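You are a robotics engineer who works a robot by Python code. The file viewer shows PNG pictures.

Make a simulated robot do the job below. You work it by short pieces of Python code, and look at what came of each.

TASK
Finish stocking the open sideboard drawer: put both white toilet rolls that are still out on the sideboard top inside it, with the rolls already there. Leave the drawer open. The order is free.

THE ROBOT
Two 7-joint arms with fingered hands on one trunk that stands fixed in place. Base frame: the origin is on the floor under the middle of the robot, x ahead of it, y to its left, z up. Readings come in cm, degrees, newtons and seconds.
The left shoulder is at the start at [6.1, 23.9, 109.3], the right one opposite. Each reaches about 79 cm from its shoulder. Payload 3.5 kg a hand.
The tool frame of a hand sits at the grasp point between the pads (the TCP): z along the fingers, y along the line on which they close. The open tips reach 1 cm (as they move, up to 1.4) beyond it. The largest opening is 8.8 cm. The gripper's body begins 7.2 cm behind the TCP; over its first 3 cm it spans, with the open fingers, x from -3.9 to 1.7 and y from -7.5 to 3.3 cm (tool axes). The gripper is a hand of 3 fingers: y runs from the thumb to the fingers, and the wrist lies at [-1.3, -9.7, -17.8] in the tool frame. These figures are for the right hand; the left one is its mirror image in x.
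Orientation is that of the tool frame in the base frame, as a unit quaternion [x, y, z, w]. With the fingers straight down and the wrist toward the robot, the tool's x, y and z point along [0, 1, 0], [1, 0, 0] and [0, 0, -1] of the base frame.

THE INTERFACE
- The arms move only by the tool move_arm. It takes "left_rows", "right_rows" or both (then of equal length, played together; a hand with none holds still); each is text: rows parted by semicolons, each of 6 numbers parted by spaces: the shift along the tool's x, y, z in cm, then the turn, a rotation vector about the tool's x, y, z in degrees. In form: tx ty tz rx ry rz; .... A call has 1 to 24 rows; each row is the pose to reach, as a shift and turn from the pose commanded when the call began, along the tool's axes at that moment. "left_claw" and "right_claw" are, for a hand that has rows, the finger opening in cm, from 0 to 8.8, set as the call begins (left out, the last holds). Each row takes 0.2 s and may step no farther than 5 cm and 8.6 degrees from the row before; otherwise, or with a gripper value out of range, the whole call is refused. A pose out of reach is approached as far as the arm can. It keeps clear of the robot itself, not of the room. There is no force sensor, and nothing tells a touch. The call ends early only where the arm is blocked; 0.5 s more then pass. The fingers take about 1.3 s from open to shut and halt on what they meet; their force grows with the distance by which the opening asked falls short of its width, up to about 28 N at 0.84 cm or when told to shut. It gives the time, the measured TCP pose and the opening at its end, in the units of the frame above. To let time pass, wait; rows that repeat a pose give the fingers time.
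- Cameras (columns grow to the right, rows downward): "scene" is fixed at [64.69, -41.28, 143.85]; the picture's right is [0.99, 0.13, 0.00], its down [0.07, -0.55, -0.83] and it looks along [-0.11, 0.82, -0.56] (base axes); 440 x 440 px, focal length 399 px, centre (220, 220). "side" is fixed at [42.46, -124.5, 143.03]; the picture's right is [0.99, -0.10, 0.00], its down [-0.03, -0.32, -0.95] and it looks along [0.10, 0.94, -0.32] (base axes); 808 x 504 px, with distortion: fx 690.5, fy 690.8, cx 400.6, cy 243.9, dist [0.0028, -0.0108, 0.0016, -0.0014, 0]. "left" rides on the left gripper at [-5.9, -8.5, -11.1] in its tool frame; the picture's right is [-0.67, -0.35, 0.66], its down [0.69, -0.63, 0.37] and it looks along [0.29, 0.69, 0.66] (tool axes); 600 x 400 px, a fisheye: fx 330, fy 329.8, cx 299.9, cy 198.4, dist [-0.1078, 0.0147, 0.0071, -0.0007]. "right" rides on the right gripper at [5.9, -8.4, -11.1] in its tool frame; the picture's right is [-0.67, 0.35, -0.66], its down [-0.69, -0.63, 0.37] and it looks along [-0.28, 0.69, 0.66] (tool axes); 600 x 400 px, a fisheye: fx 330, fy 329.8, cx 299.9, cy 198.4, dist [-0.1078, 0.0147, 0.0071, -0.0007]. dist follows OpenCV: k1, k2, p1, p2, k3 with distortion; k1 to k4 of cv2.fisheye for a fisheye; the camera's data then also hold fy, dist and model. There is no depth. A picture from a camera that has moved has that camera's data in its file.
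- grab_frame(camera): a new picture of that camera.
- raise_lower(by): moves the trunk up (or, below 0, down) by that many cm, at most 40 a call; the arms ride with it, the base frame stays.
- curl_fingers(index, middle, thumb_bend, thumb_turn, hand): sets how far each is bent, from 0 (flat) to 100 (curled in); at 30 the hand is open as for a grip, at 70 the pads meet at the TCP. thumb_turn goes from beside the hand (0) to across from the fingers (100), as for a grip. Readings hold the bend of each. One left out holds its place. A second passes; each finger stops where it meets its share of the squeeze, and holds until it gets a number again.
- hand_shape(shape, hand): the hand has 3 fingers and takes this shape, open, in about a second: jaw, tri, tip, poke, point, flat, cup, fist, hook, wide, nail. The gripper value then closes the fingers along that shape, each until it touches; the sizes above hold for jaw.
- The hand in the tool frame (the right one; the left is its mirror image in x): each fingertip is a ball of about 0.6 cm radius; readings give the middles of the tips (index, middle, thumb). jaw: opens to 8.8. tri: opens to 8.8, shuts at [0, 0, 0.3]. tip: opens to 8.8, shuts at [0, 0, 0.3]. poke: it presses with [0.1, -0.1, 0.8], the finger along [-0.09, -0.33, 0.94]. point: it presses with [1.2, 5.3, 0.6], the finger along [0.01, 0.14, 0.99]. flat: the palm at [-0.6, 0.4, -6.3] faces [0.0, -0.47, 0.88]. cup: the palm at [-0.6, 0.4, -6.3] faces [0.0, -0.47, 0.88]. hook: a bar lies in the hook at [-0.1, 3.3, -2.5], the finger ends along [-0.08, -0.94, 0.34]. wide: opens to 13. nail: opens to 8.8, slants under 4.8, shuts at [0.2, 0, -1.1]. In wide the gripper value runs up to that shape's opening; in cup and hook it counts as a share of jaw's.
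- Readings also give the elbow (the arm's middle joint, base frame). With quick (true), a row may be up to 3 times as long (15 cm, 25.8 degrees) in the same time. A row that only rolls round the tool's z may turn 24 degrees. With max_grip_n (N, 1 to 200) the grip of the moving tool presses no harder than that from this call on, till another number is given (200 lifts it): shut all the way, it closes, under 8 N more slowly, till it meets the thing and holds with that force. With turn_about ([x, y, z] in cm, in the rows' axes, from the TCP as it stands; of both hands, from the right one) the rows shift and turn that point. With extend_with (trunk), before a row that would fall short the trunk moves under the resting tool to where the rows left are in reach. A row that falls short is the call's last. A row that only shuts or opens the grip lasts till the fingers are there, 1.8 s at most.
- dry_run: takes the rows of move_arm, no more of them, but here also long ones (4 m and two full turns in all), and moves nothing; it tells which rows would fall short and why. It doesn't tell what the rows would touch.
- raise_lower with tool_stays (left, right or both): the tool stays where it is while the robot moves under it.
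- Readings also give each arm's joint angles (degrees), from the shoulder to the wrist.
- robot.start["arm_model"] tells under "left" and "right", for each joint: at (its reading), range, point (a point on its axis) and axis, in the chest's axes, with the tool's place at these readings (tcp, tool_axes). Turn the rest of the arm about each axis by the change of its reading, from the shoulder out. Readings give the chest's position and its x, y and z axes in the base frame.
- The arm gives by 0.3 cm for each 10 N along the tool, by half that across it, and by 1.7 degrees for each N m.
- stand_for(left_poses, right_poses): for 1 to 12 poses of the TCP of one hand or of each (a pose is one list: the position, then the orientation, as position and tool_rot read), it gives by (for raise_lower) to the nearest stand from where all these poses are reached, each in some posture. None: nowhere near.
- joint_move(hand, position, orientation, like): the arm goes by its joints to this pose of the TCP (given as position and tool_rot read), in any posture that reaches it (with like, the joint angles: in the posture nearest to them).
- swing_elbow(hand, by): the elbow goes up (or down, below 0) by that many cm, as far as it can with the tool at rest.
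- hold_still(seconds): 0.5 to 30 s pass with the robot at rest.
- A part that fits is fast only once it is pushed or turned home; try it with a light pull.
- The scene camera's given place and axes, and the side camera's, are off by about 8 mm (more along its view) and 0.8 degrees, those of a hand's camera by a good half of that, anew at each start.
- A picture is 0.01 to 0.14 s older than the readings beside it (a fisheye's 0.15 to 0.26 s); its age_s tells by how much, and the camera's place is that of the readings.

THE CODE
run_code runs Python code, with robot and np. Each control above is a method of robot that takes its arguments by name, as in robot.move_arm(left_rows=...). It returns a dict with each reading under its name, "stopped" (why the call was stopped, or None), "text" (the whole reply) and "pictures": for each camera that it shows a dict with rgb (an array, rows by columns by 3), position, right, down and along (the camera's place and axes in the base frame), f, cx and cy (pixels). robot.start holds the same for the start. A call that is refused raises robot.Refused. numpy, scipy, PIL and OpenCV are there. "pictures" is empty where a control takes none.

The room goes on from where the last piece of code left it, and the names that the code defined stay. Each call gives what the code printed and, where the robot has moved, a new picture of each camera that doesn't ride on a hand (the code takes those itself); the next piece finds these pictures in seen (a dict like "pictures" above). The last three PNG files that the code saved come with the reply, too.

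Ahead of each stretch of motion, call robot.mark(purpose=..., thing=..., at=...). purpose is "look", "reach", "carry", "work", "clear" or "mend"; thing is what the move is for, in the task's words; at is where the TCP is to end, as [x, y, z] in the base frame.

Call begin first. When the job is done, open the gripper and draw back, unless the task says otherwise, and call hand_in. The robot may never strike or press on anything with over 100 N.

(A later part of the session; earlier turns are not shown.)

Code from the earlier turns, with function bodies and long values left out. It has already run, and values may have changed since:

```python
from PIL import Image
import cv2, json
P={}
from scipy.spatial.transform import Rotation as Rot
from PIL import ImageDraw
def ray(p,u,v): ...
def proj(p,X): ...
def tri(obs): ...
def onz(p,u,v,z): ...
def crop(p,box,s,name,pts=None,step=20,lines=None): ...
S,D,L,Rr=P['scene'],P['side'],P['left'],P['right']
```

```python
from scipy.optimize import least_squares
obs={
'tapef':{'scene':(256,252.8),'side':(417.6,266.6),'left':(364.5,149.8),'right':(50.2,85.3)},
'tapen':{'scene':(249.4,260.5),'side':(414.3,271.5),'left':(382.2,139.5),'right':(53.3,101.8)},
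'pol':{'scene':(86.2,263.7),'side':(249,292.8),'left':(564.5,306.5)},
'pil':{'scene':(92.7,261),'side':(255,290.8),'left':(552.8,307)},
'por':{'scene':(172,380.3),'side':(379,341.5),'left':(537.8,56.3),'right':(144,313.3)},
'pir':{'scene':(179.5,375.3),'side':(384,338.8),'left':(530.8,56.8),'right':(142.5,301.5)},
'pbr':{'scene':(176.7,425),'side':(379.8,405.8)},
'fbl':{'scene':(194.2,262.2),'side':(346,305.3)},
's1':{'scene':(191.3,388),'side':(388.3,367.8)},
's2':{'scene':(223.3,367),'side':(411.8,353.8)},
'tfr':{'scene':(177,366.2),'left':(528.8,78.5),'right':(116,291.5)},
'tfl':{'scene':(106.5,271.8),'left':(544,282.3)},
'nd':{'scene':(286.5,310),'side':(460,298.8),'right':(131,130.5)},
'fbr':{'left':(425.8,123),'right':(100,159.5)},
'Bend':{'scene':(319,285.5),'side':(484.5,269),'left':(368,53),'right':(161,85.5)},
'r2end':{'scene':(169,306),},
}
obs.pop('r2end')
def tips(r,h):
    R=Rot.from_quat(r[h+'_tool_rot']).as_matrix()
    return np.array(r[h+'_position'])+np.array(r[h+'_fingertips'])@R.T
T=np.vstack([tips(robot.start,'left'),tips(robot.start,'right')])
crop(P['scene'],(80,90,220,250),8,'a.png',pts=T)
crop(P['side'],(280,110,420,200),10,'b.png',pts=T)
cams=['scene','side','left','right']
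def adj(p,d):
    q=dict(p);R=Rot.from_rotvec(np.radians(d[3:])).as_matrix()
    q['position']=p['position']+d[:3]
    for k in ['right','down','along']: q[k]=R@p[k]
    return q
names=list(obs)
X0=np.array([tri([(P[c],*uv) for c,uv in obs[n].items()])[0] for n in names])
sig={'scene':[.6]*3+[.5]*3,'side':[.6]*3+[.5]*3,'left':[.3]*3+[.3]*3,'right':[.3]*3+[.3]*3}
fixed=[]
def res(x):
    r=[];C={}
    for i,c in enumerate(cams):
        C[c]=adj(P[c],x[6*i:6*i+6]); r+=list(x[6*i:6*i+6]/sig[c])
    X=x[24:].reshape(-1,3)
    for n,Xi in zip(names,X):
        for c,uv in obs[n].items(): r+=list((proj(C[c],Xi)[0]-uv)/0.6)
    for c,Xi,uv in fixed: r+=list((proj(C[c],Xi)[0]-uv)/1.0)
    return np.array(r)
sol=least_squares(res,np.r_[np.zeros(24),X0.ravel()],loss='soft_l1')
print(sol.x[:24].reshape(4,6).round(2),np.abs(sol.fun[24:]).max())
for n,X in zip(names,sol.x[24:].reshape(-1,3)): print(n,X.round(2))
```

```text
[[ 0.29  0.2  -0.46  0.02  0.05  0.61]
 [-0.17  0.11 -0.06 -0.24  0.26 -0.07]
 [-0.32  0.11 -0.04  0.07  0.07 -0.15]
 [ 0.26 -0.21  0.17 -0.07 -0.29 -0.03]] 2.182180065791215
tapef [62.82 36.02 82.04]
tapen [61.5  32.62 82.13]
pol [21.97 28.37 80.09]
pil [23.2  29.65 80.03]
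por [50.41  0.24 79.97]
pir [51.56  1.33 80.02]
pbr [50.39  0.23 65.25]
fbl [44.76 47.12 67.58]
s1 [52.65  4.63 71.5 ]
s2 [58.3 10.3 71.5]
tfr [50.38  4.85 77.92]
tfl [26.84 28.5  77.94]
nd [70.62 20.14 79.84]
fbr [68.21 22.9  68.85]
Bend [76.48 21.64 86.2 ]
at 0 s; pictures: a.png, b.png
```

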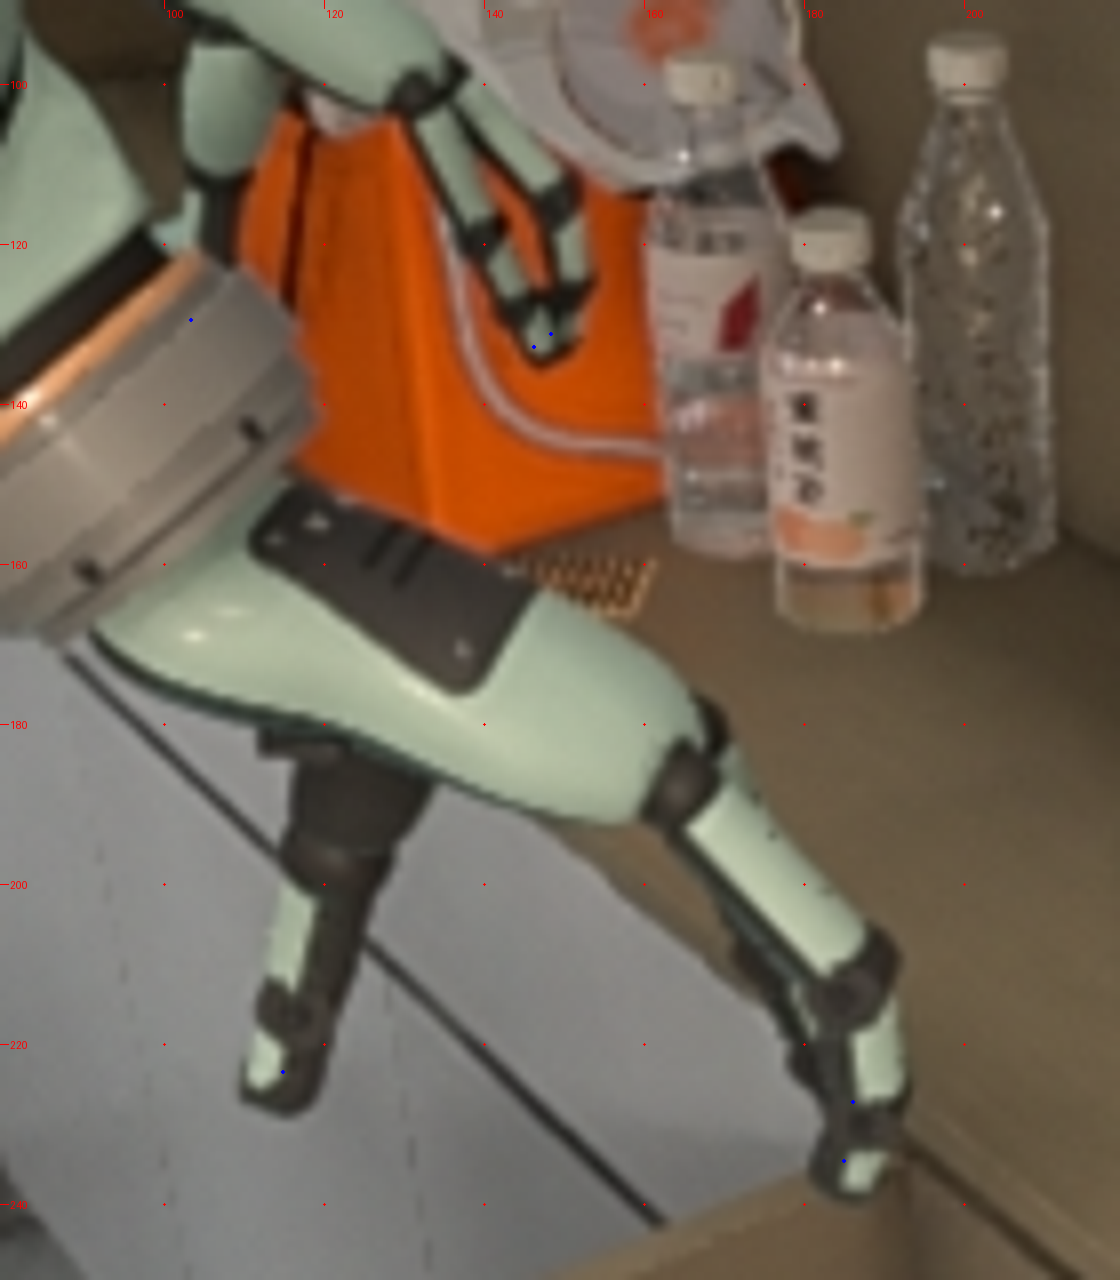

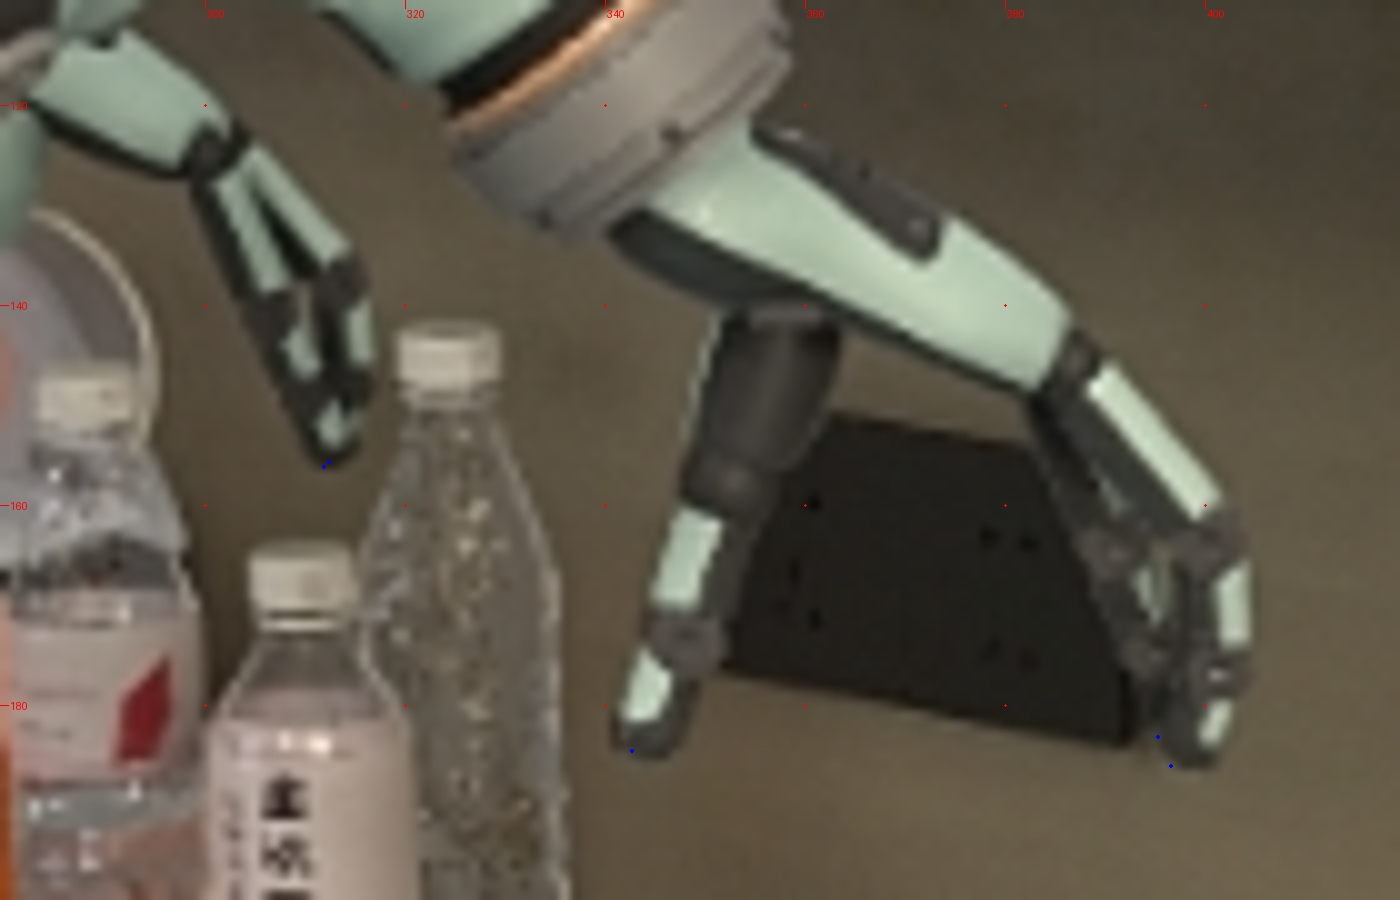

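```python
fixed=[('scene',T[5],(114.5,224.0)),('scene',T[4],(185.3,234.8)),('scene',T[0],(146.8,131.8)),
       ('side',T[5],(344.2,182)),('side',T[4],(398.3,183)),('side',T[0],(312.8,153.3))]
sol=least_squares(res,sol.x,loss='soft_l1')
print(sol.x[:24].reshape(4,6).round(2),np.abs(sol.fun[24:]).max())
XP=dict(zip(names,sol.x[24:].reshape(-1,3)))
DC={c:sol.x[6*i:6*i+6] for i,c in enumerate(cams)}
C={c:adj(P[c],DC[c]) for c in cams}
dd=XP['por']-XP['pol']; ang=np.degrees(np.arctan2(dd[1],dd[0])); print('ang',ang)
dd2=XP['tfr']-XP['tfl']; print(np.degrees(np.arctan2(dd2[1],dd2[0])))
dd2=XP['s2']-XP['s1']; print(np.degrees(np.arctan2(dd2[1],dd2[0])))
U=np.array([np.cos(np.radians(-45)),np.sin(np.radians(-45)),0]);N=np.array([-U[1],U[0],0]);Z=np.array([0,0,1.])
def un(X): X=np.array(X); return np.array([X@U,X@N,X[2]]).round(2)
def W(u,n,z): return u*U+n*N+z*Z
for n in names: print(n,XP[n].round(2),un(XP[n]))
def mask_at(p,seed,thr):
    g=cv2.resize(p['rgb'],None,fx=4,fy=4,interpolation=cv2.INTER_CUBIC).astype(float).mean(2)
    m=(g>thr).astype(np.uint8); n,lab=cv2.connectedComponents(m)
    mm=(lab==lab[int(seed[1]*4),int(seed[0]*4)]).astype(np.uint8)
    c=max(cv2.findContours(mm,cv2.RETR_EXTERNAL,cv2.CHAIN_APPROX_NONE)[0],key=len)
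    h=cv2.convexHull(c)[:,0,:]
    return (h+.5)/4-.5
def cyl(c,yaw,r,l,n=48):
    a=np.array([np.cos(np.radians(yaw)),np.sin(np.radians(yaw)),0]);b=np.cross(Z,a)
    t=np.linspace(0,2*np.pi,n,endpoint=False)
    ring=r*(np.outer(np.cos(t),b)+np.outer(np.sin(t),Z))
    return np.vstack([c+ring+a*l/2,c+ring-a*l/2])
dirs=np.array([[np.cos(t),np.sin(t)] for t in np.linspace(0,2*np.pi,32,endpoint=False)])
def fitroll(views,x0):
    H=[(p,(mask_at(p,s,t)@dirs.T).max(0)) for p,s,t in views]
    def f(x): return np.concatenate([(proj(p,cyl(x[:3],*x[3:]))@dirs.T).max(0)-h for p,h in H])
    s=least_squares(f,x0,loss='soft_l1'); print(s.x.round(2),un(s.x[:3]),'rms',np.sqrt((s.fun**2).mean()).round(2)); return s.x
B=fitroll([(C['scene'],(350,290),120),(C['side'],(510,270),125),(C['left'],(350,45),95),(C['right'],(180,70),150)],[82,23,86,10,4,11])
A=fitroll([(C['scene'],(245,190),120),(C['side'],(392,224),125)],[55,62,86,0,4,11])
crop(C['scene'],(200,140,420,340),5,'a.png',pts=np.vstack([cyl(A[:3],*A[3:]),cyl(B[:3],*B[3:])]))
crop(C['side'],(350,190,560,310),6,'b.png',pts=np.vstack([cyl(A[:3],*A[3:]),cyl(B[:3],*B[3:])]))
crop(C['right'],(120,20,240,120),8,'c.png',pts=np.vstack([cyl(B[:3],*B[3:])]))
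```

```text
[[ 0.41  0.62 -0.13 -0.23  0.2   0.58]
 [-0.42  0.28 -0.01 -0.23  0.23 -0.14]
 [-0.37  0.26 -0.01  0.14  0.06 -0.14]
 [ 0.22 -0.06  0.15  0.02 -0.29 -0.05]] 2.166067989085292
ang -44.675861970791644
-45.12485180017327
44.91374047945513
tapef [62.8  36.23 82.05] [18.79 70.02 82.05]
tapen [61.48 32.83 82.15] [20.25 66.68 82.15]
pol [21.93 28.58 80.16] [-4.7  35.72 80.16]
pil [23.16 29.85 80.09] [-4.74 37.48 80.09]
por [50.35  0.48 80.  ] [35.27 35.94 80.  ]
pir [51.5   1.57 80.05] [35.31 37.52 80.05]
pbr [50.31  0.4  65.29] [35.29 35.86 65.29]
fbl [44.75 47.11 67.71] [-1.67 64.95 67.71]
s1 [52.59  4.85 71.52] [33.76 40.61 71.52]
s2 [58.24 10.49 71.53] [33.77 48.6  71.53]
tfr [50.32  5.08 77.96] [31.99 39.17 77.96]
tfl [26.79 28.71 78.02] [-1.36 39.25 78.02]
nd [70.59 20.35 79.85] [35.52 64.3  79.85]
fbr [68.17 23.13 68.87] [31.85 64.56 68.87]
Bend [76.44 21.85 86.21] [38.61 69.5  86.21]
[82.39 21.94 86.24  4.68  3.89 11.16] [42.74 73.77 86.24] rms 1.16
[58.63 58.75 86.8  -9.62  3.7  11.2 ] [-8.00e-02  8.30e+01  8.68e+01] rms 0.36
at 0 s; pictures: a.png, b.png, c.png
```

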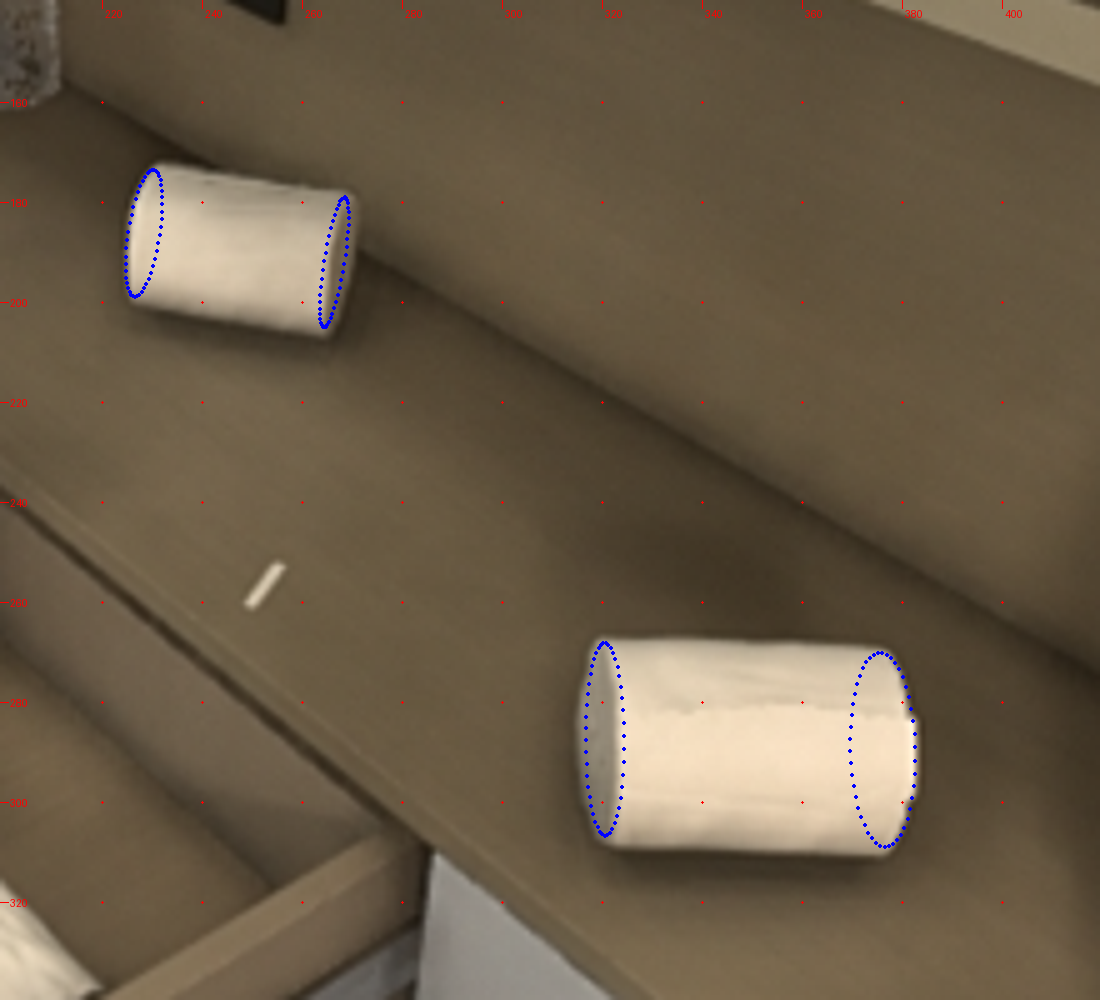

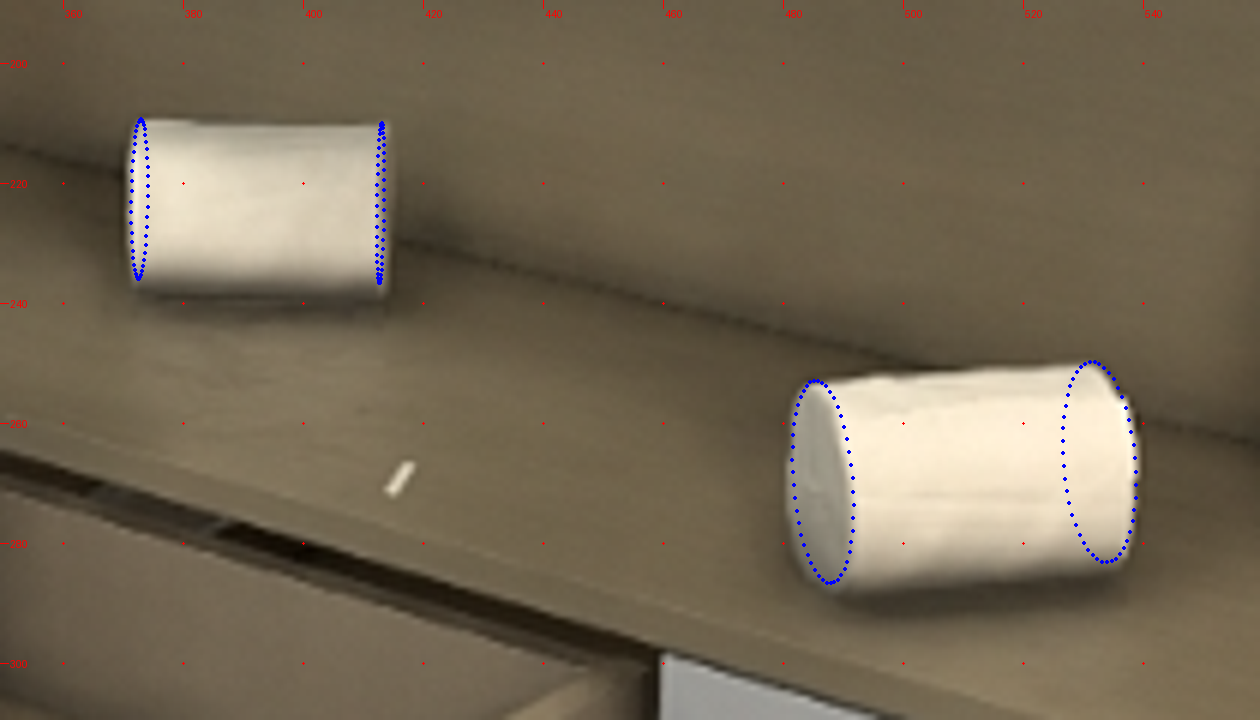

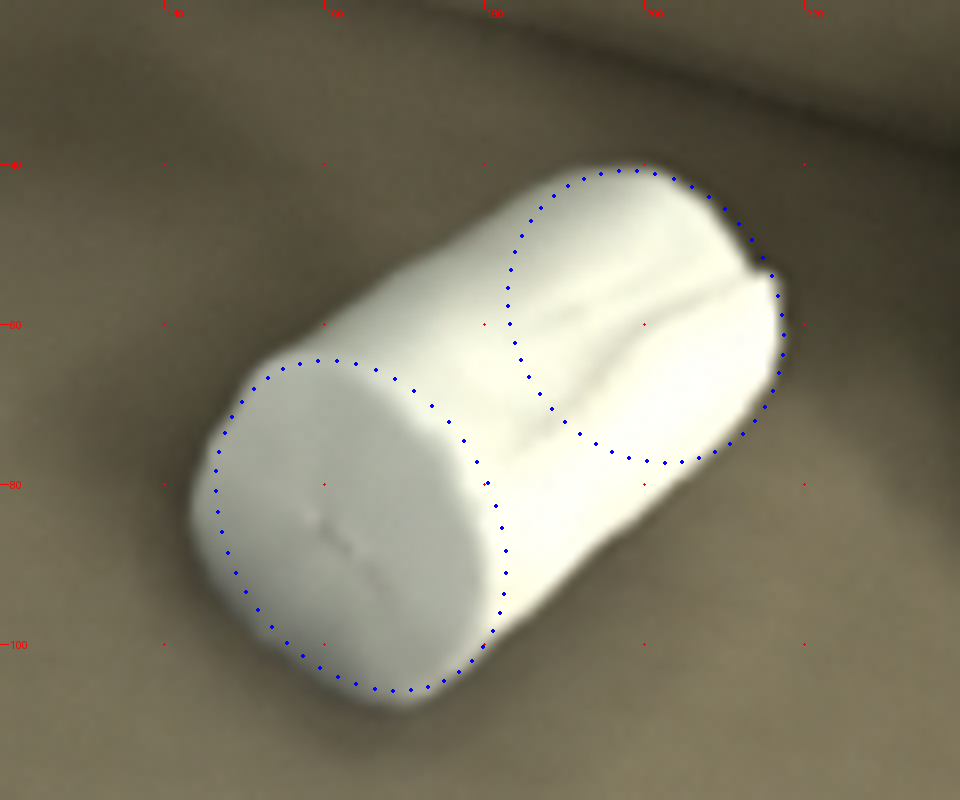

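```python
def mask_at(p,seed,thr):
    g=cv2.resize(p['rgb'],None,fx=4,fy=4,interpolation=cv2.INTER_CUBIC).astype(float).mean(2)
    m=(g>thr).astype(np.uint8); n,lab=cv2.connectedComponents(m)
    mm=(lab==lab[int(seed[1]*4),int(seed[0]*4)]).astype(np.uint8)
    c=max(cv2.findContours(mm,cv2.RETR_EXTERNAL,cv2.CHAIN_APPROX_NONE)[0],key=len)
    h=cv2.convexHull(c)[:,0,:]
    return (h+.5)/4-.5
def ecyl(x,n=48):
    c=x[:3];yaw,ra,rb,l=x[3:7]
    a=np.array([np.cos(np.radians(yaw)),np.sin(np.radians(yaw)),0]);b=np.cross(Z,a)
    t=np.linspace(0,2*np.pi,n,endpoint=False)
    ring=ra*np.outer(np.cos(t),b)+rb*np.outer(np.sin(t),Z)
    return np.vstack([c+ring+a*l/2,c+ring-a*l/2])
def fitpoly(views,x0,zt=None):
    H=[(p,(np.array(poly,float)@dirs.T).max(0)) for p,poly in views]
    def f(x):
        r=np.concatenate([(proj(p,ecyl(x))@dirs.T).max(0)-h for p,h in H])
        ex=[(x[4]-x[5])*2]
        if zt is not None: ex.append((x[2]-x[5]-zt)*10)
        return np.r_[r,ex]
    s=least_squares(f,x0,loss='soft_l1'); print(s.x.round(2),un(s.x[:3]),'rms',np.sqrt((s.fun**2).mean()).round(2)); return s.x
def px(pts,x0,y0,s): return np.array(pts,float)/s+[x0-.5,y0-.5]
Bs=px([(718,767),(880,767),(1065,778),(1083,805),(1100,865),(1100,955),(1080,1008),(1062,1027),(900,1024),(735,1018),(712,995),(695,920),(692,865),(705,790)],200,140,6)
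As=px([(190,195),(300,211),(425,232),(431,260),(425,320),(405,385),(392,405),(270,385),(160,360),(152,320),(155,260),(172,215)],200,140,6)
Bd=px([(812,380),(900,371),(1095,361),(1112,374),(1133,400),(1140,460),(1135,520),(1120,567),(1000,580),(840,595),(815,582),(795,545),(785,480),(790,415)],350,190,6)
Ad=px([(140,119),(388,122),(394,170),(394,230),(386,297),(260,295),(135,291),(128,220),(129,160)],350,190,6)
Br=px([(262,365),(400,270),(550,177),(600,166),(650,172),(710,208),(778,275),(785,340),(770,395),(700,465),(530,610),(450,685),(405,708),(350,697),(270,645),(215,580),(191,520),(205,450)],120,20,8)
Bl=px([(150,100),(230,115),(290,137),(325,165),(340,205),(325,250),(290,285),(262,293),(190,262),(120,222),(95,190),(93,155),(115,120)],300,0,4)
B=fitpoly([(C['scene'],Bs),(C['side'],Bd),(C['right'],Br),(C['left'],Bl)],[82,22,86,5,4,4,11.5])
A=fitpoly([(C['scene'],As),(C['side'],Ad)],[58,59,86,-9,4,4,11.5])
A=fitpoly([(C['scene'],As),(C['side'],Ad)],[58,59,86,-9,4,4,11.5],zt=82.05)
R1s=px([(430,362),(480,342),(520,355),(660,505),(673,545),(665,590),(570,660),(540,670),(505,645),(380,480),(370,435),(390,392)],70,210,6)
R1l=px([(720,792),(750,770),(800,761),(860,766),(885,785),(889,900),(875,1085),(860,1105),(790,1110),(715,1100),(696,1075),(708,930)],300,0,4)
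R2l=px([(708,435),(745,415),(800,404),(835,410),(855,435),(883,660),(878,700),(840,717),(770,718),(735,705),(720,660)],300,0,4)
R2r=px([(121,862),(240,863),(366,870),(378,960),(382,1030),(374,1072),(250,1072),(128,1066),(116,1035),(116,950)],0,0,4)
R1=fitpoly([(C['scene'],R1s),(C['left'],R1l)],[*W(6,47,72),-45,4,4,11.5])
R2=fitpoly([(C['right'],R2r),(C['left'],R2l)],[*W(24,47,72),-45,4,4,11.5])
# walls
def onn(p,u,v,n):
    o,d=ray(p,u,v);return o+d*(n-o@N)/(d@N)
for uv in [(212.5,155.5),(320,218),(419,273)]: print('backwall',un(onz(C['scene'],*uv,82.05)))
for uv in [(200,236),(260,283),(350,357)]: print('front edge',un(onz(C['scene'],*uv,82.05)))
print('cab bottom seam',un(tri([(C['scene'],310.3,89.3),(C['side'],463.3,94)])[0]),tri([(C['scene'],310.3,89.3),(C['side'],463.3,94)]))
crop(C['side'],(300,40,700,200),4,'a.png')
crop(C['scene'],(100,0,440,200),4,'b.png')
```

```text
[82.39 22.14 85.96  4.38  4.07  4.1  11.37] [42.6  73.92 85.96] rms 0.57
[ 58.86  59.9   86.11 -11.27   4.14   4.09  11.53] [-0.73 83.98 86.11] rms 0.18
[ 58.86  59.87  86.13 -11.27   4.14   4.09  11.53] [-0.71 83.95 86.13] rms 0.18
[ 38.61  28.96  72.14 -45.48   3.86   4.    11.83] [ 6.82 47.78 72.14] rms 0.64
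[ 50.54  17.03  72.35 -44.69   3.97   3.89  11.66] [23.7  47.78 72.35] rms 0.6
backwall [-32.45  94.21  82.05]
backwall [18.13 94.11 82.05]
backwall [47.05 94.86 82.05]
front edge [ 4.95 62.98 82.05]
front edge [27.53 63.65 82.05]
front edge [52.02 63.73 82.05]
cab bottom seam [ 35.24  63.74 126.39] (array([ 69.99,  20.15, 126.39]), [0.15, 0.15])
at 0 s; pictures: a.png, b.png
```

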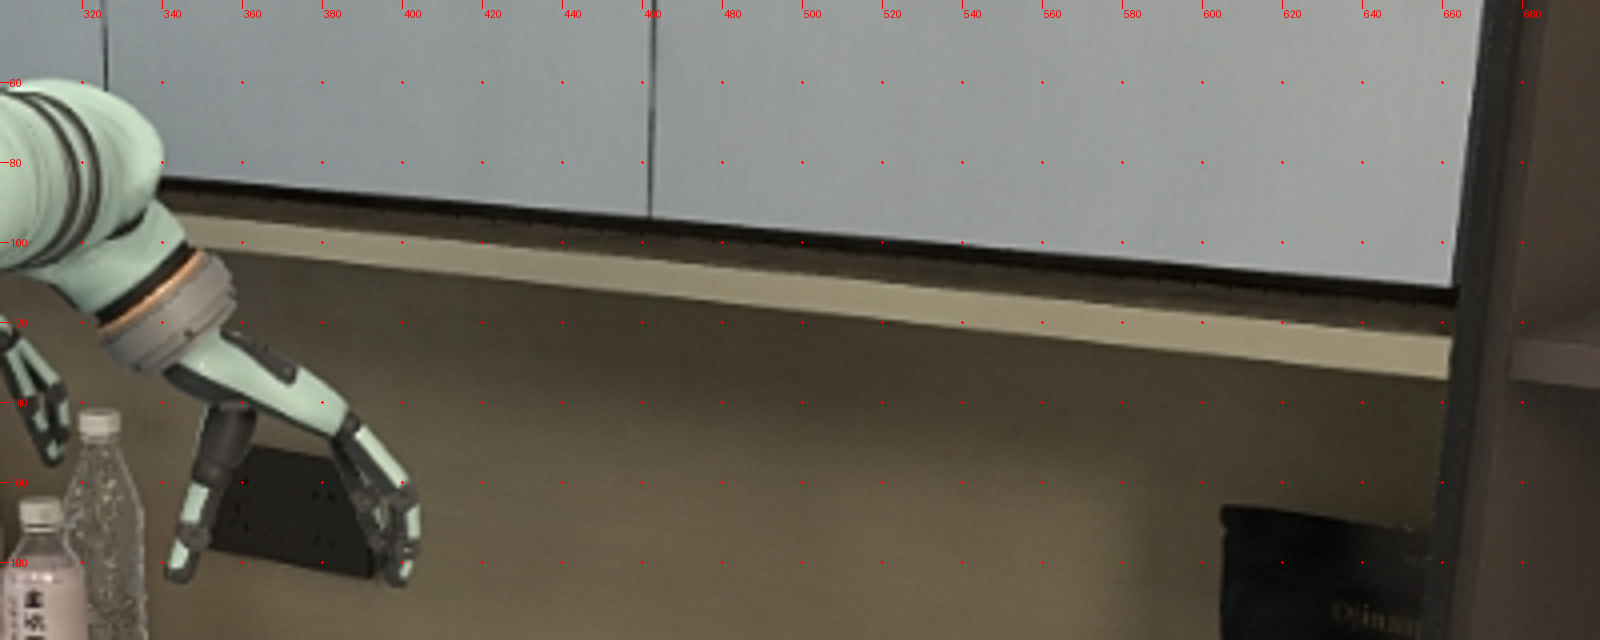

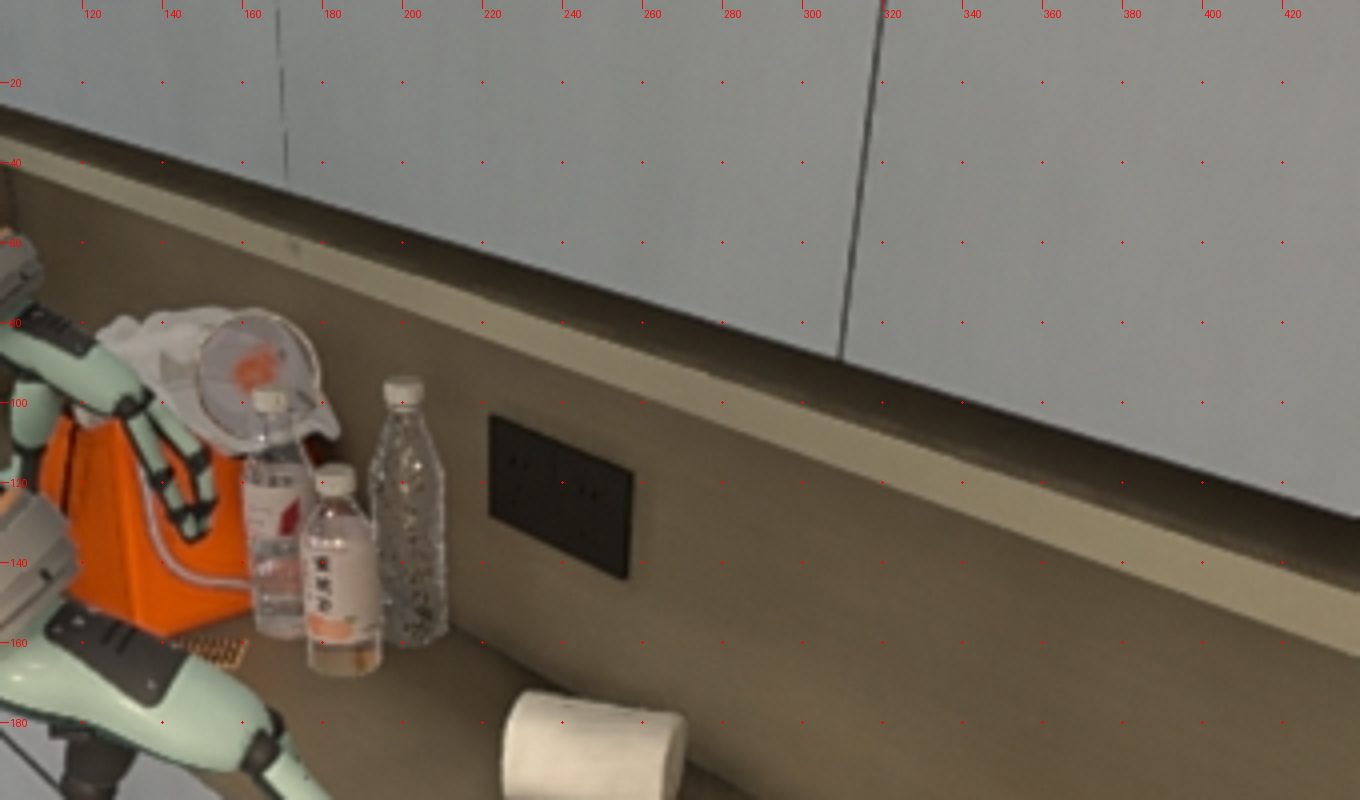

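```python
for uv in [(312,104),(312,115)]: print('shelf',un(onn(C['scene'],*uv,64)))
for uv in [(460,106),(460,115)]: print('shelf',un(onn(C['side'],*uv,64)))
def Rt(yaw,pitch=0,roll=0):
    # tool y heading yaw, z down; pitch about tool x (+: fingers swing to +y), roll about the horizontal cross axis
    y=np.array([np.cos(np.radians(yaw)),np.sin(np.radians(yaw)),0]);z=-Z;x=np.cross(y,z)
    R=Rot.from_matrix(np.stack([x,y,z],1))
    return R*Rot.from_euler('x',-pitch,degrees=True)*Rot.from_euler('y',roll,degrees=True)
def pose(p,R): return [float(v) for v in list(p)+list(R.as_quat())]
print(Rt(0).as_quat(), Rt(0,20).as_matrix().round(2), Rt(94,0,-30).as_matrix().round(2))
r=robot.stand_for(left_poses=[pose(A[:3],Rt(78.7))]); print(r)
for hand in ['left','right']:
  for nm,R in [('94',Rt(94.4)),('94r-20',Rt(94.4,0,-20)),('94r-35',Rt(94.4,0,-35)),('94r-50',Rt(94.4,0,-50)),('94p20r-35',Rt(94.4,20,-35)),('end',Rt(4.4)),('endp20',Rt(4.4,20)),('-86',Rt(-85.6)),('-86r35',Rt(-85.6,0,35))]:
    r=robot.stand_for(**{hand+'_poses':[pose(B[:3],R)]}); print(hand,nm,r['text'])
```

```text
shelf [ 35.54  64.   124.31]
shelf [ 35.81  64.   122.69]
shelf [ 34.45  64.   123.73]
shelf [ 34.51  64.   121.85]
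[0.70710678 0.70710678 0.         0.        ] [[ 0.    0.94  0.34]
 [ 1.    0.    0.  ]
 [ 0.    0.34 -0.94]] [[-0.86 -0.07  0.5 ]
 [-0.06  1.    0.03]
 [-0.5   0.   -0.87]]
{'stopped': None, 'text': 'by: -10.0', 'by': -10.0, 'pictures': {}}
left 94 by: None
left 94r-20 by: None
left 94r-35 by: None
left 94r-50 by: None
left 94p20r-35 by: None
left end by: None
left endp20 by: None
left -86 by: None
left -86r35 by: None
right 94 by: None
right 94r-20 by: None
right 94r-35 by: None
right 94r-50 by: None
right 94p20r-35 by: None
right end by: None
right endp20 by: None
right -86 by: None
right -86r35 by: None
at 0 s; pictures: scene, side
```

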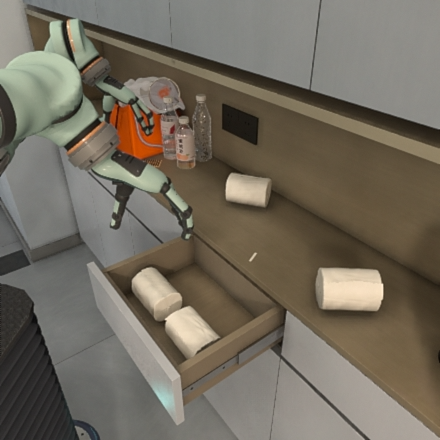

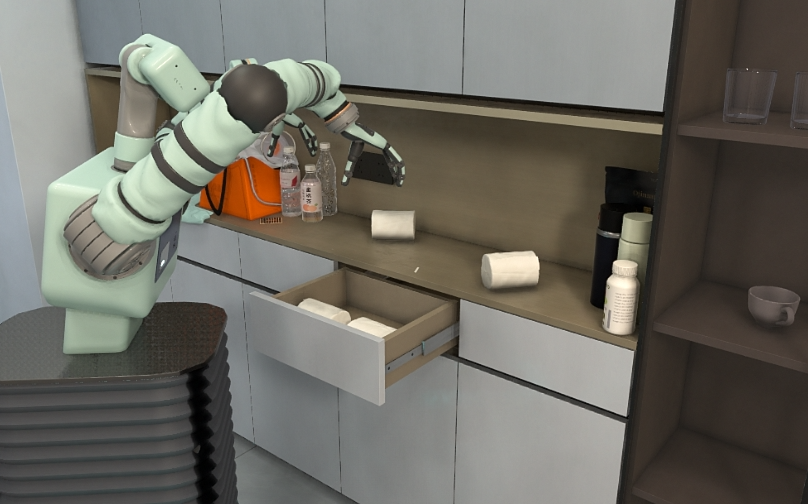

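```python
AM=robot.start['arm_model']
def fk(hand,q,chest):
    m=AM[hand]; Rm=np.eye(3); t=np.zeros(3); pts=[]
    for i in range(7):
        p=np.array(m['point'][i]); a=np.array(m['axis'][i]); a=a/np.linalg.norm(a)
        pts.append(Rm@p+t)
        Ri=Rot.from_rotvec(a*np.radians(q[i]-m['at'][i])).as_matrix()
        t=t+Rm@(p-Ri@p); Rm=Rm@Ri
    cp,cR=chest
    return cp+cR@(Rm@np.array(m['tcp'])+t), cR@Rm@np.array(m['tool_axes']).T, cp+np.array(pts)@cR.T
def chest_of(r): return np.array(r['chest position']),np.array(r['chest axes']).T
ch0=chest_of(robot.start)
for h in ['left','right']:
    p,R,pts=fk(h,robot.start[h+'_joint angles'],ch0); print(p.round(2),R.round(3),pts.round(1), ((pts-p)@R).round(2))
import time
t0=time.time()
for nm,R in [('94',Rt(94.4)),('94r-35',Rt(94.4,0,-35)),('94r-60',Rt(94.4,0,-60)),('94p-25r-60',Rt(94.4,-25,-60)),('end',Rt(4.4)),('endp20',Rt(4.4,20)),('endp40',Rt(4.4,40)),('-86r60',Rt(-85.6,0,60))]:
    out=[]
    for x in [70,74,78,80,82]:
        out.append(robot.stand_for(left_poses=[pose([x,22,86.5],R)])['by'])
    print(nm,out)
print(time.time()-t0)
```

```text
[ 32.53  39.1  111.19] [[ 0.     1.     0.001]
 [ 1.    -0.     0.   ]
 [ 0.     0.001 -1.   ]] [[  7.1  17.2 108.8]
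 [  6.1  23.9 109.3]
 [  4.5  32.8 109.8]
 [  3.1  53.8 112.9]
 [ 10.   51.1 119. ]
 [ 22.8  40.4 129. ]
 [ 26.1  40.4 124.6]] [[-21.87 -25.48   2.38]
 [-15.22 -26.47   1.87]
 [ -6.33 -27.98   1.38]
 [ 14.67 -29.45  -1.79]
 [ 11.98 -22.51  -7.85]
 [  1.27  -9.69 -17.78]
 [  1.26  -6.39 -13.39]]
[ 49.17   1.58 112.81] [[-0.002  1.    -0.001]
 [ 1.     0.002 -0.001]
 [-0.001 -0.001 -1.   ]] [[  7.1 -17.4 108.8]
 [  9.  -23.1 111.8]
 [ 15.5 -25.1 117.8]
 [ 31.4 -27.3 131.6]
 [ 35.5 -18.6 132.6]
 [ 39.5   0.3 130.6]
 [ 42.8   0.3 126.2]] [[-18.87 -42.14   4.09]
 [-24.57 -40.22   1.05]
 [-26.66 -33.77  -4.9 ]
 [-28.82 -17.79 -18.79]
 [-20.18 -13.72 -19.74]
 [ -1.26  -9.69 -17.78]
 [ -1.26  -6.38 -13.39]]
94 [None, None, None, None, None]
94r-35 [-10.0, -10.0, None, None, None]
94r-60 [-10.0, -10.0, -10.0, -10.0, None]
94p-25r-60 [-10.0, -10.0, -10.0, -10.0, None]
end [-10.0, -10.0, None, None, None]
endp20 [-10.0, -10.0, -10.0, -10.0, -10.0]
endp40 [0.0, -10.0, -10.0, -10.0, -10.0]
-86r60 [-10.0, -10.0, -10.0, -10.0, -10.0]
4.362033128738403
at 0 s; pictures: scene, side
```

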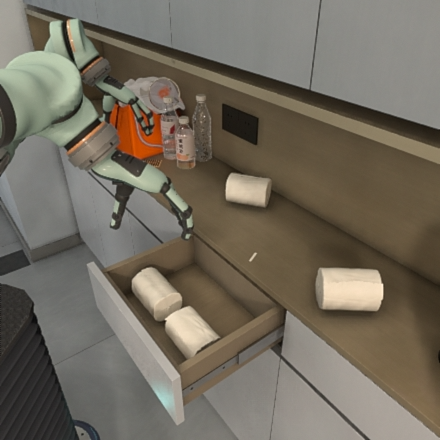

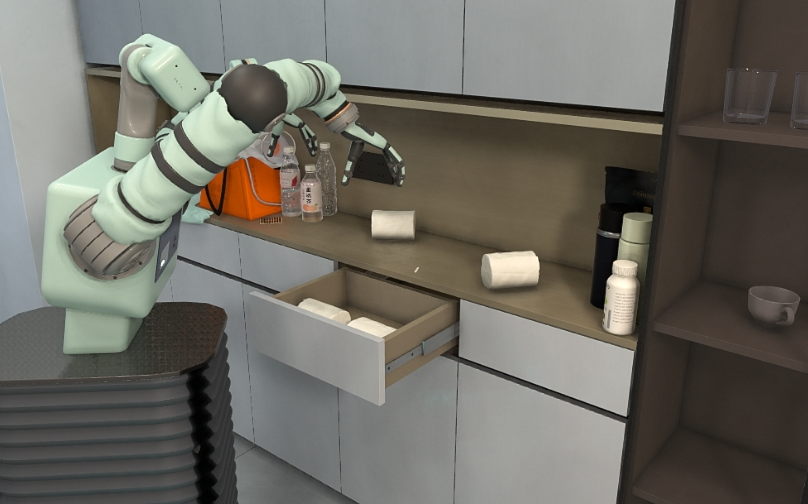

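```python
st=robot.start
def cur(h,r=None):
    r=r or st
    return np.array(r[h+'_position'],float),Rot.from_quat(r[h+'_tool_rot'])
def rows(p0,R0,poses):
    out=[]
    for p,R in poses:
        t=R0.inv().apply(np.array(p)-p0); rv=np.degrees((R0.inv()*R).as_rotvec())
        out.append(' '.join('%.3f'%v for v in np.r_[t,rv]))
    return '; '.join(out)
p0,R0=cur('left')
for R in [Rt(4.4),Rt(4.4,15),Rt(94.4,0,-45)]:
    print(robot.dry_run(left_rows=rows(p0,R0,[(B[:3],R)]))['text'])
# reach boundary of the wrist for by=-10
def maxreach(hand,dirv,origin,R):
    lo,hi=40,80; by=None
    wr=np.array([1.27 if hand=='left' else -1.27,-9.69,-17.78])
    for i in range(7):
        m=(lo+hi)/2; w=origin+dirv*m
        b=robot.stand_for(**{hand+'_poses':[pose(w-R.apply(wr),R)]})['by']
        if b is None: hi=m
        else: lo=m; by=b
    return (origin+dirv*lo).round(1),by
for z in [60,75,90,100,110]:
    print(maxreach('left',np.array([1.,0,0]),np.array([0,23.9,z]),Rt(0,30)))
```

```text
left hand would fall short: row 1 (row 1: the arm is stretched; short by 4.8 cm and 0.0 degrees; the last pose is in reach with the trunk moved by -10.0 cm; with extend_with the robot looks for a place from which the rows are in reach)
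left fingertips at the last pose, as now bent (base frame): [[87.2, 21.8, 86.0], [87.2, 23.2, 85.9], [77.3, 21.5, 86.1]]
left hand would fall short: row 1 (row 1: the arm is stretched; short by 0.6 cm and 0.0 degrees; the last pose is in reach with the trunk moved by -10.0 cm; with extend_with the robot looks for a place from which the rows are in reach)
left fingertips at the last pose, as now bent (base frame): [[87.1, 21.8, 87.3], [87.1, 23.2, 87.2], [77.5, 21.5, 84.8]]
left hand would fall short: row 1 (row 1: the arm is stretched; short by 3.1 cm and 5.0 degrees; the last pose is in reach with the trunk moved by -15.0 cm; with extend_with the robot looks for a place from which the rows are in reach)
left fingertips at the last pose, as now bent (base frame): [[82.4, 26.8, 86.4], [81.5, 26.8, 85.4], [82.7, 16.9, 86.1]]
(array([52.8, 23.9, 60. ]), -10.0)
(array([62.2, 23.9, 75. ]), -10.0)
(array([66.2, 23.9, 90. ]), -10.0)
(array([ 66.9,  23.9, 100. ]), -10.0)
(array([ 65.3,  23.9, 110. ]), -10.0)
at 0 s; pictures: scene, side
```

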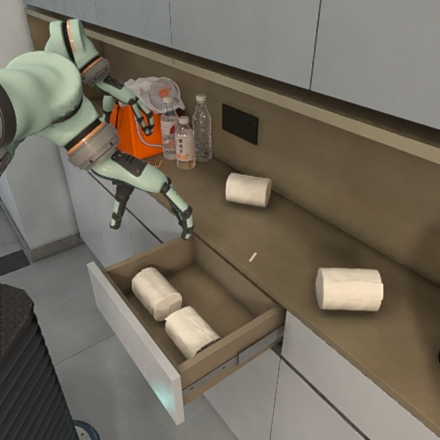

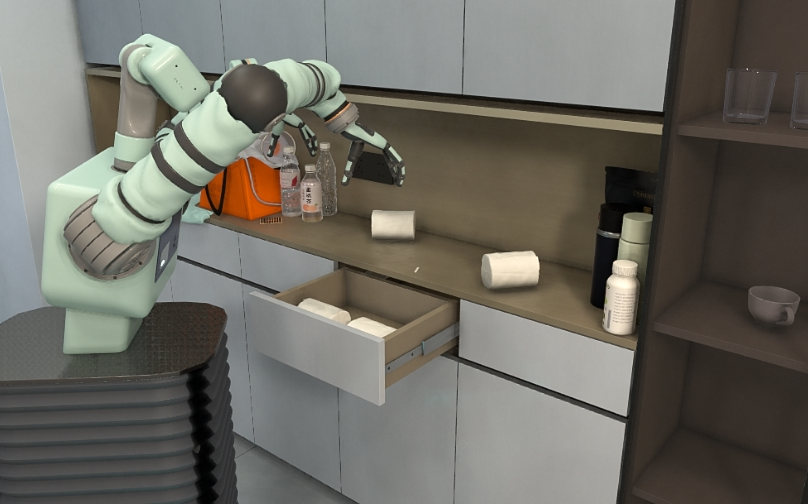

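```python
import re
def dr(hand,p,R):
    p0,R0=cur(hand)
    t=robot.dry_run(**{hand+'_rows':rows(p0,R0,[(p,R)])})['text'].split('\n')[0]
    return t
for hand in ['left','right']:
  for nm,R in [('94',Rt(94.4)),('94r-20',Rt(94.4,0,-20)),('94r-30',Rt(94.4,0,-30)),('94r-40',Rt(94.4,0,-40)),('94p-20r-30',Rt(94.4,-20,-30)),('end',Rt(4.4)),('endp15',Rt(4.4,15)),('-86r20',Rt(-85.6,0,20)),('-86r35',Rt(-85.6,0,35))]:
    print(hand,nm,dr(hand,B[:3]+[0,0,.5],R)[30:260])
for nm,R in [('A',Rt(78.7)),('Ar-20',Rt(78.7,0,-20)),('Aend',Rt(-11.3))]:
    print(nm,dr('left',A[:3],R))
```

```text
left 94 w 1 (row 1: the arm is stretched; short by 12.1 cm and 20.0 degrees; no clear posture reaches the last pose from here; with extend_with the robot looks for a place from which the rows are in reach)
left 94r-20 w 1 (row 1: the arm is stretched; short by 7.6 cm and 13.0 degrees; no clear posture reaches the last pose from here; with extend_with the robot looks for a place from which the rows are in reach)
left 94r-30 w 1 (row 1: the arm is stretched; short by 5.4 cm and 9.0 degrees; the last pose is in reach with the trunk moved by -15.0 cm; with extend_with the robot looks for a place from which the rows are in reach)
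left 94r-40 w 1 (row 1: the arm is stretched; short by 3.7 cm and 6.0 degrees; the last pose is in reach with the trunk moved by -10.0 cm; with extend_with the robot looks for a place from which the rows are in reach)
left 94p-20r-30 w 1 (row 1: the arm is stretched; short by 4.6 cm and 8.0 degrees; the last pose is in reach with the trunk moved by -10.0 cm; with extend_with the robot looks for a place from which the rows are in reach)
left end w 1 (row 1: the arm is stretched; short by 4.8 cm and 0.0 degrees; the last pose is in reach with the trunk moved by -10.0 cm; with extend_with the robot looks for a place from which the rows are in reach)
left endp15 w 1 (row 1: the arm is stretched; short by 0.5 cm and 0.0 degrees; the last pose is in reach with the trunk moved by -10.0 cm; with extend_with the robot looks for a place from which the rows are in reach)
left -86r20 w 1 (row 1: the arm is stretched; short by 8.8 cm and 13.0 degrees; no clear posture reaches the last pose from here; with extend_with the robot looks for a place from which the rows are in reach)
left -86r35 w 1 (row 1: the arm is stretched; short by 5.0 cm and 8.0 degrees; the last pose is in reach with the trunk moved by -10.0 cm; with extend_with the robot looks for a place from which the rows are in reach)
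right 94 ow 1 (row 1: joint 7 at its end (1 is at the shoulder); short by 27.8 cm and 56.0 degrees; no clear posture reaches the last pose from here; with extend_with the robot looks for a place from which the rows are in reach)
right 94r-20 ow 1 (row 1: joint 7 at its end (1 is at the shoulder); short by 24.9 cm and 51.0 degrees; no clear posture reaches the last pose from here; with extend_with the robot looks for a place from which the rows are in reach)
right 94r-30 ow 1 (row 1: joint 7 at its end (1 is at the shoulder); short by 23.1 cm and 48.0 degrees; no clear posture reaches the last pose from here; with extend_with the robot looks for a place from which the rows are in reach)
right 94r-40 ow 1 (row 1: joint 7 at its end (1 is at the shoulder); short by 20.5 cm and 44.0 degrees; no clear posture reaches the last pose from here; with extend_with the robot looks for a place from which the rows are in reach)
right 94p-20r-30 ow 1 (row 1: joint 7 at its end (1 is at the shoulder); short by 27.3 cm and 61.0 degrees; no clear posture reaches the last pose from here; with extend_with the robot looks for a place from which the rows are in reach)
right end ow 1 (row 1: the arm is stretched; short by 22.2 cm and 2.0 degrees; no clear posture reaches the last pose from here; with extend_with the robot looks for a place from which the rows are in reach)
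right endp15 ow 1 (row 1: the arm would meet the robot's body; short by 19.3 cm and 6.0 degrees; no clear posture reaches the last pose from here; with extend_with the robot looks for a place from which the rows are in reach)
right -86r20 ow 1 (row 1: the arm would meet the robot's body; short by 26.6 cm and 50.0 degrees; no clear posture reaches the last pose from here; with extend_with the robot looks for a place from which the rows are in reach)
right -86r35 ow 1 (row 1: the arm would meet the robot's body; short by 23.4 cm and 46.0 degrees; no clear posture reaches the last pose from here; with extend_with the robot looks for a place from which the rows are in reach)
A every row is in reach
Ar-20 every row is in reach
Aend every row is in reach
at 0 s; pictures: scene, side
```

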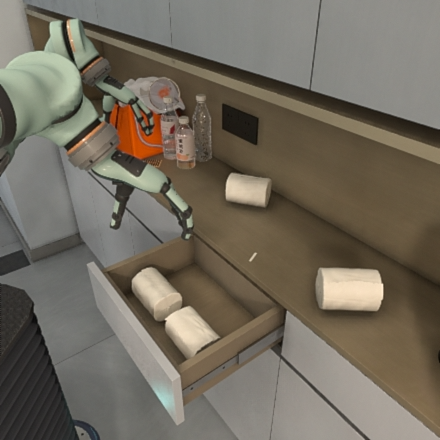

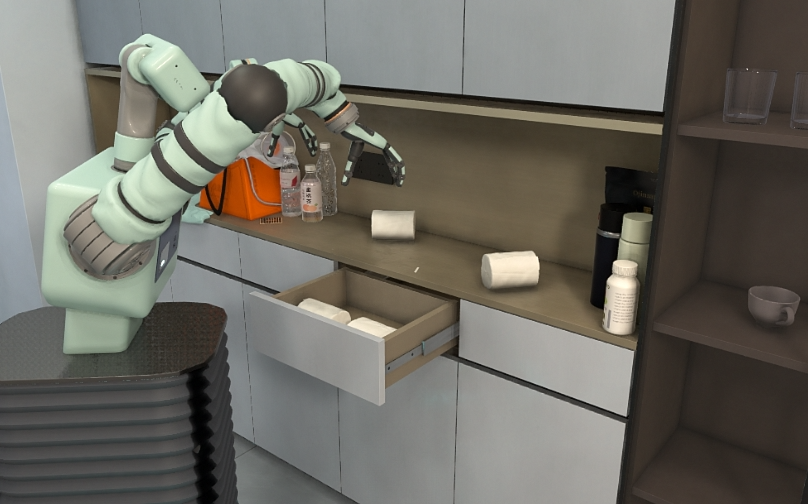

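```python
def seg(a,b,n=40): return np.linspace(a,b,n)
def drawer_model(u0=-1.4,u1=32.0,n0=39.2,n1=64.8,zf=68.3,zt=78.0,ne=63.6):
    L=[]
    for z in (zf,zt):
        c=[W(u0,n0,z),W(u1,n0,z),W(u1,n1,z),W(u0,n1,z)]
        L+=[seg(c[i],c[(i+1)%4]) for i in range(4)]
    L+=[seg(W(-20,ne,82.05),W(60,ne,82.05),80),seg(W(-20,ne,80.2),W(60,ne,80.2),80)]
    return np.vstack(L)
M=np.vstack([drawer_model(),ecyl(R1,24),ecyl(R2,24)])
crop(C['left'],(340,40,600,330),5,'a.png',pts=M)
crop(C['right'],(0,90,200,330),5,'b.png',pts=M)
pp=np.vstack([fk(h,st[h+'_joint angles'],ch0)[2] for h in ['left','right']])
crop(C['side'],(30,20,430,380),4,'c.png',pts=pp)
print('bottle',un(onz(C['scene'],186,165,82.05)))
p0,R0=cur('left')
seq=[(A[:3]+[-8,-12,11],Rt(60,15)),(A[:3]+[0,0,9],Rt(78.7,15)),(A[:3],Rt(78.7,15)),(A[:3]+[0,0,5],Rt(78.7,15)),(W(7.5,56,90),Rt(45,15)),(W(7.5,56.5,78),Rt(45,15)),(W(7.5,58,72.3),Rt(45,15))]
print(robot.dry_run(left_rows=rows(p0,R0,seq))['text'])
```

```text
bottle [-31.83  82.46  82.05]
every row is in reach
left fingertips at the last pose, as now bent (base frame): [[50.0, 38.5, 73.6], [49.1, 39.6, 73.5], [42.8, 32.1, 71.1]]
at 0 s; pictures: scene, side, a.png, b.png, c.png
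```

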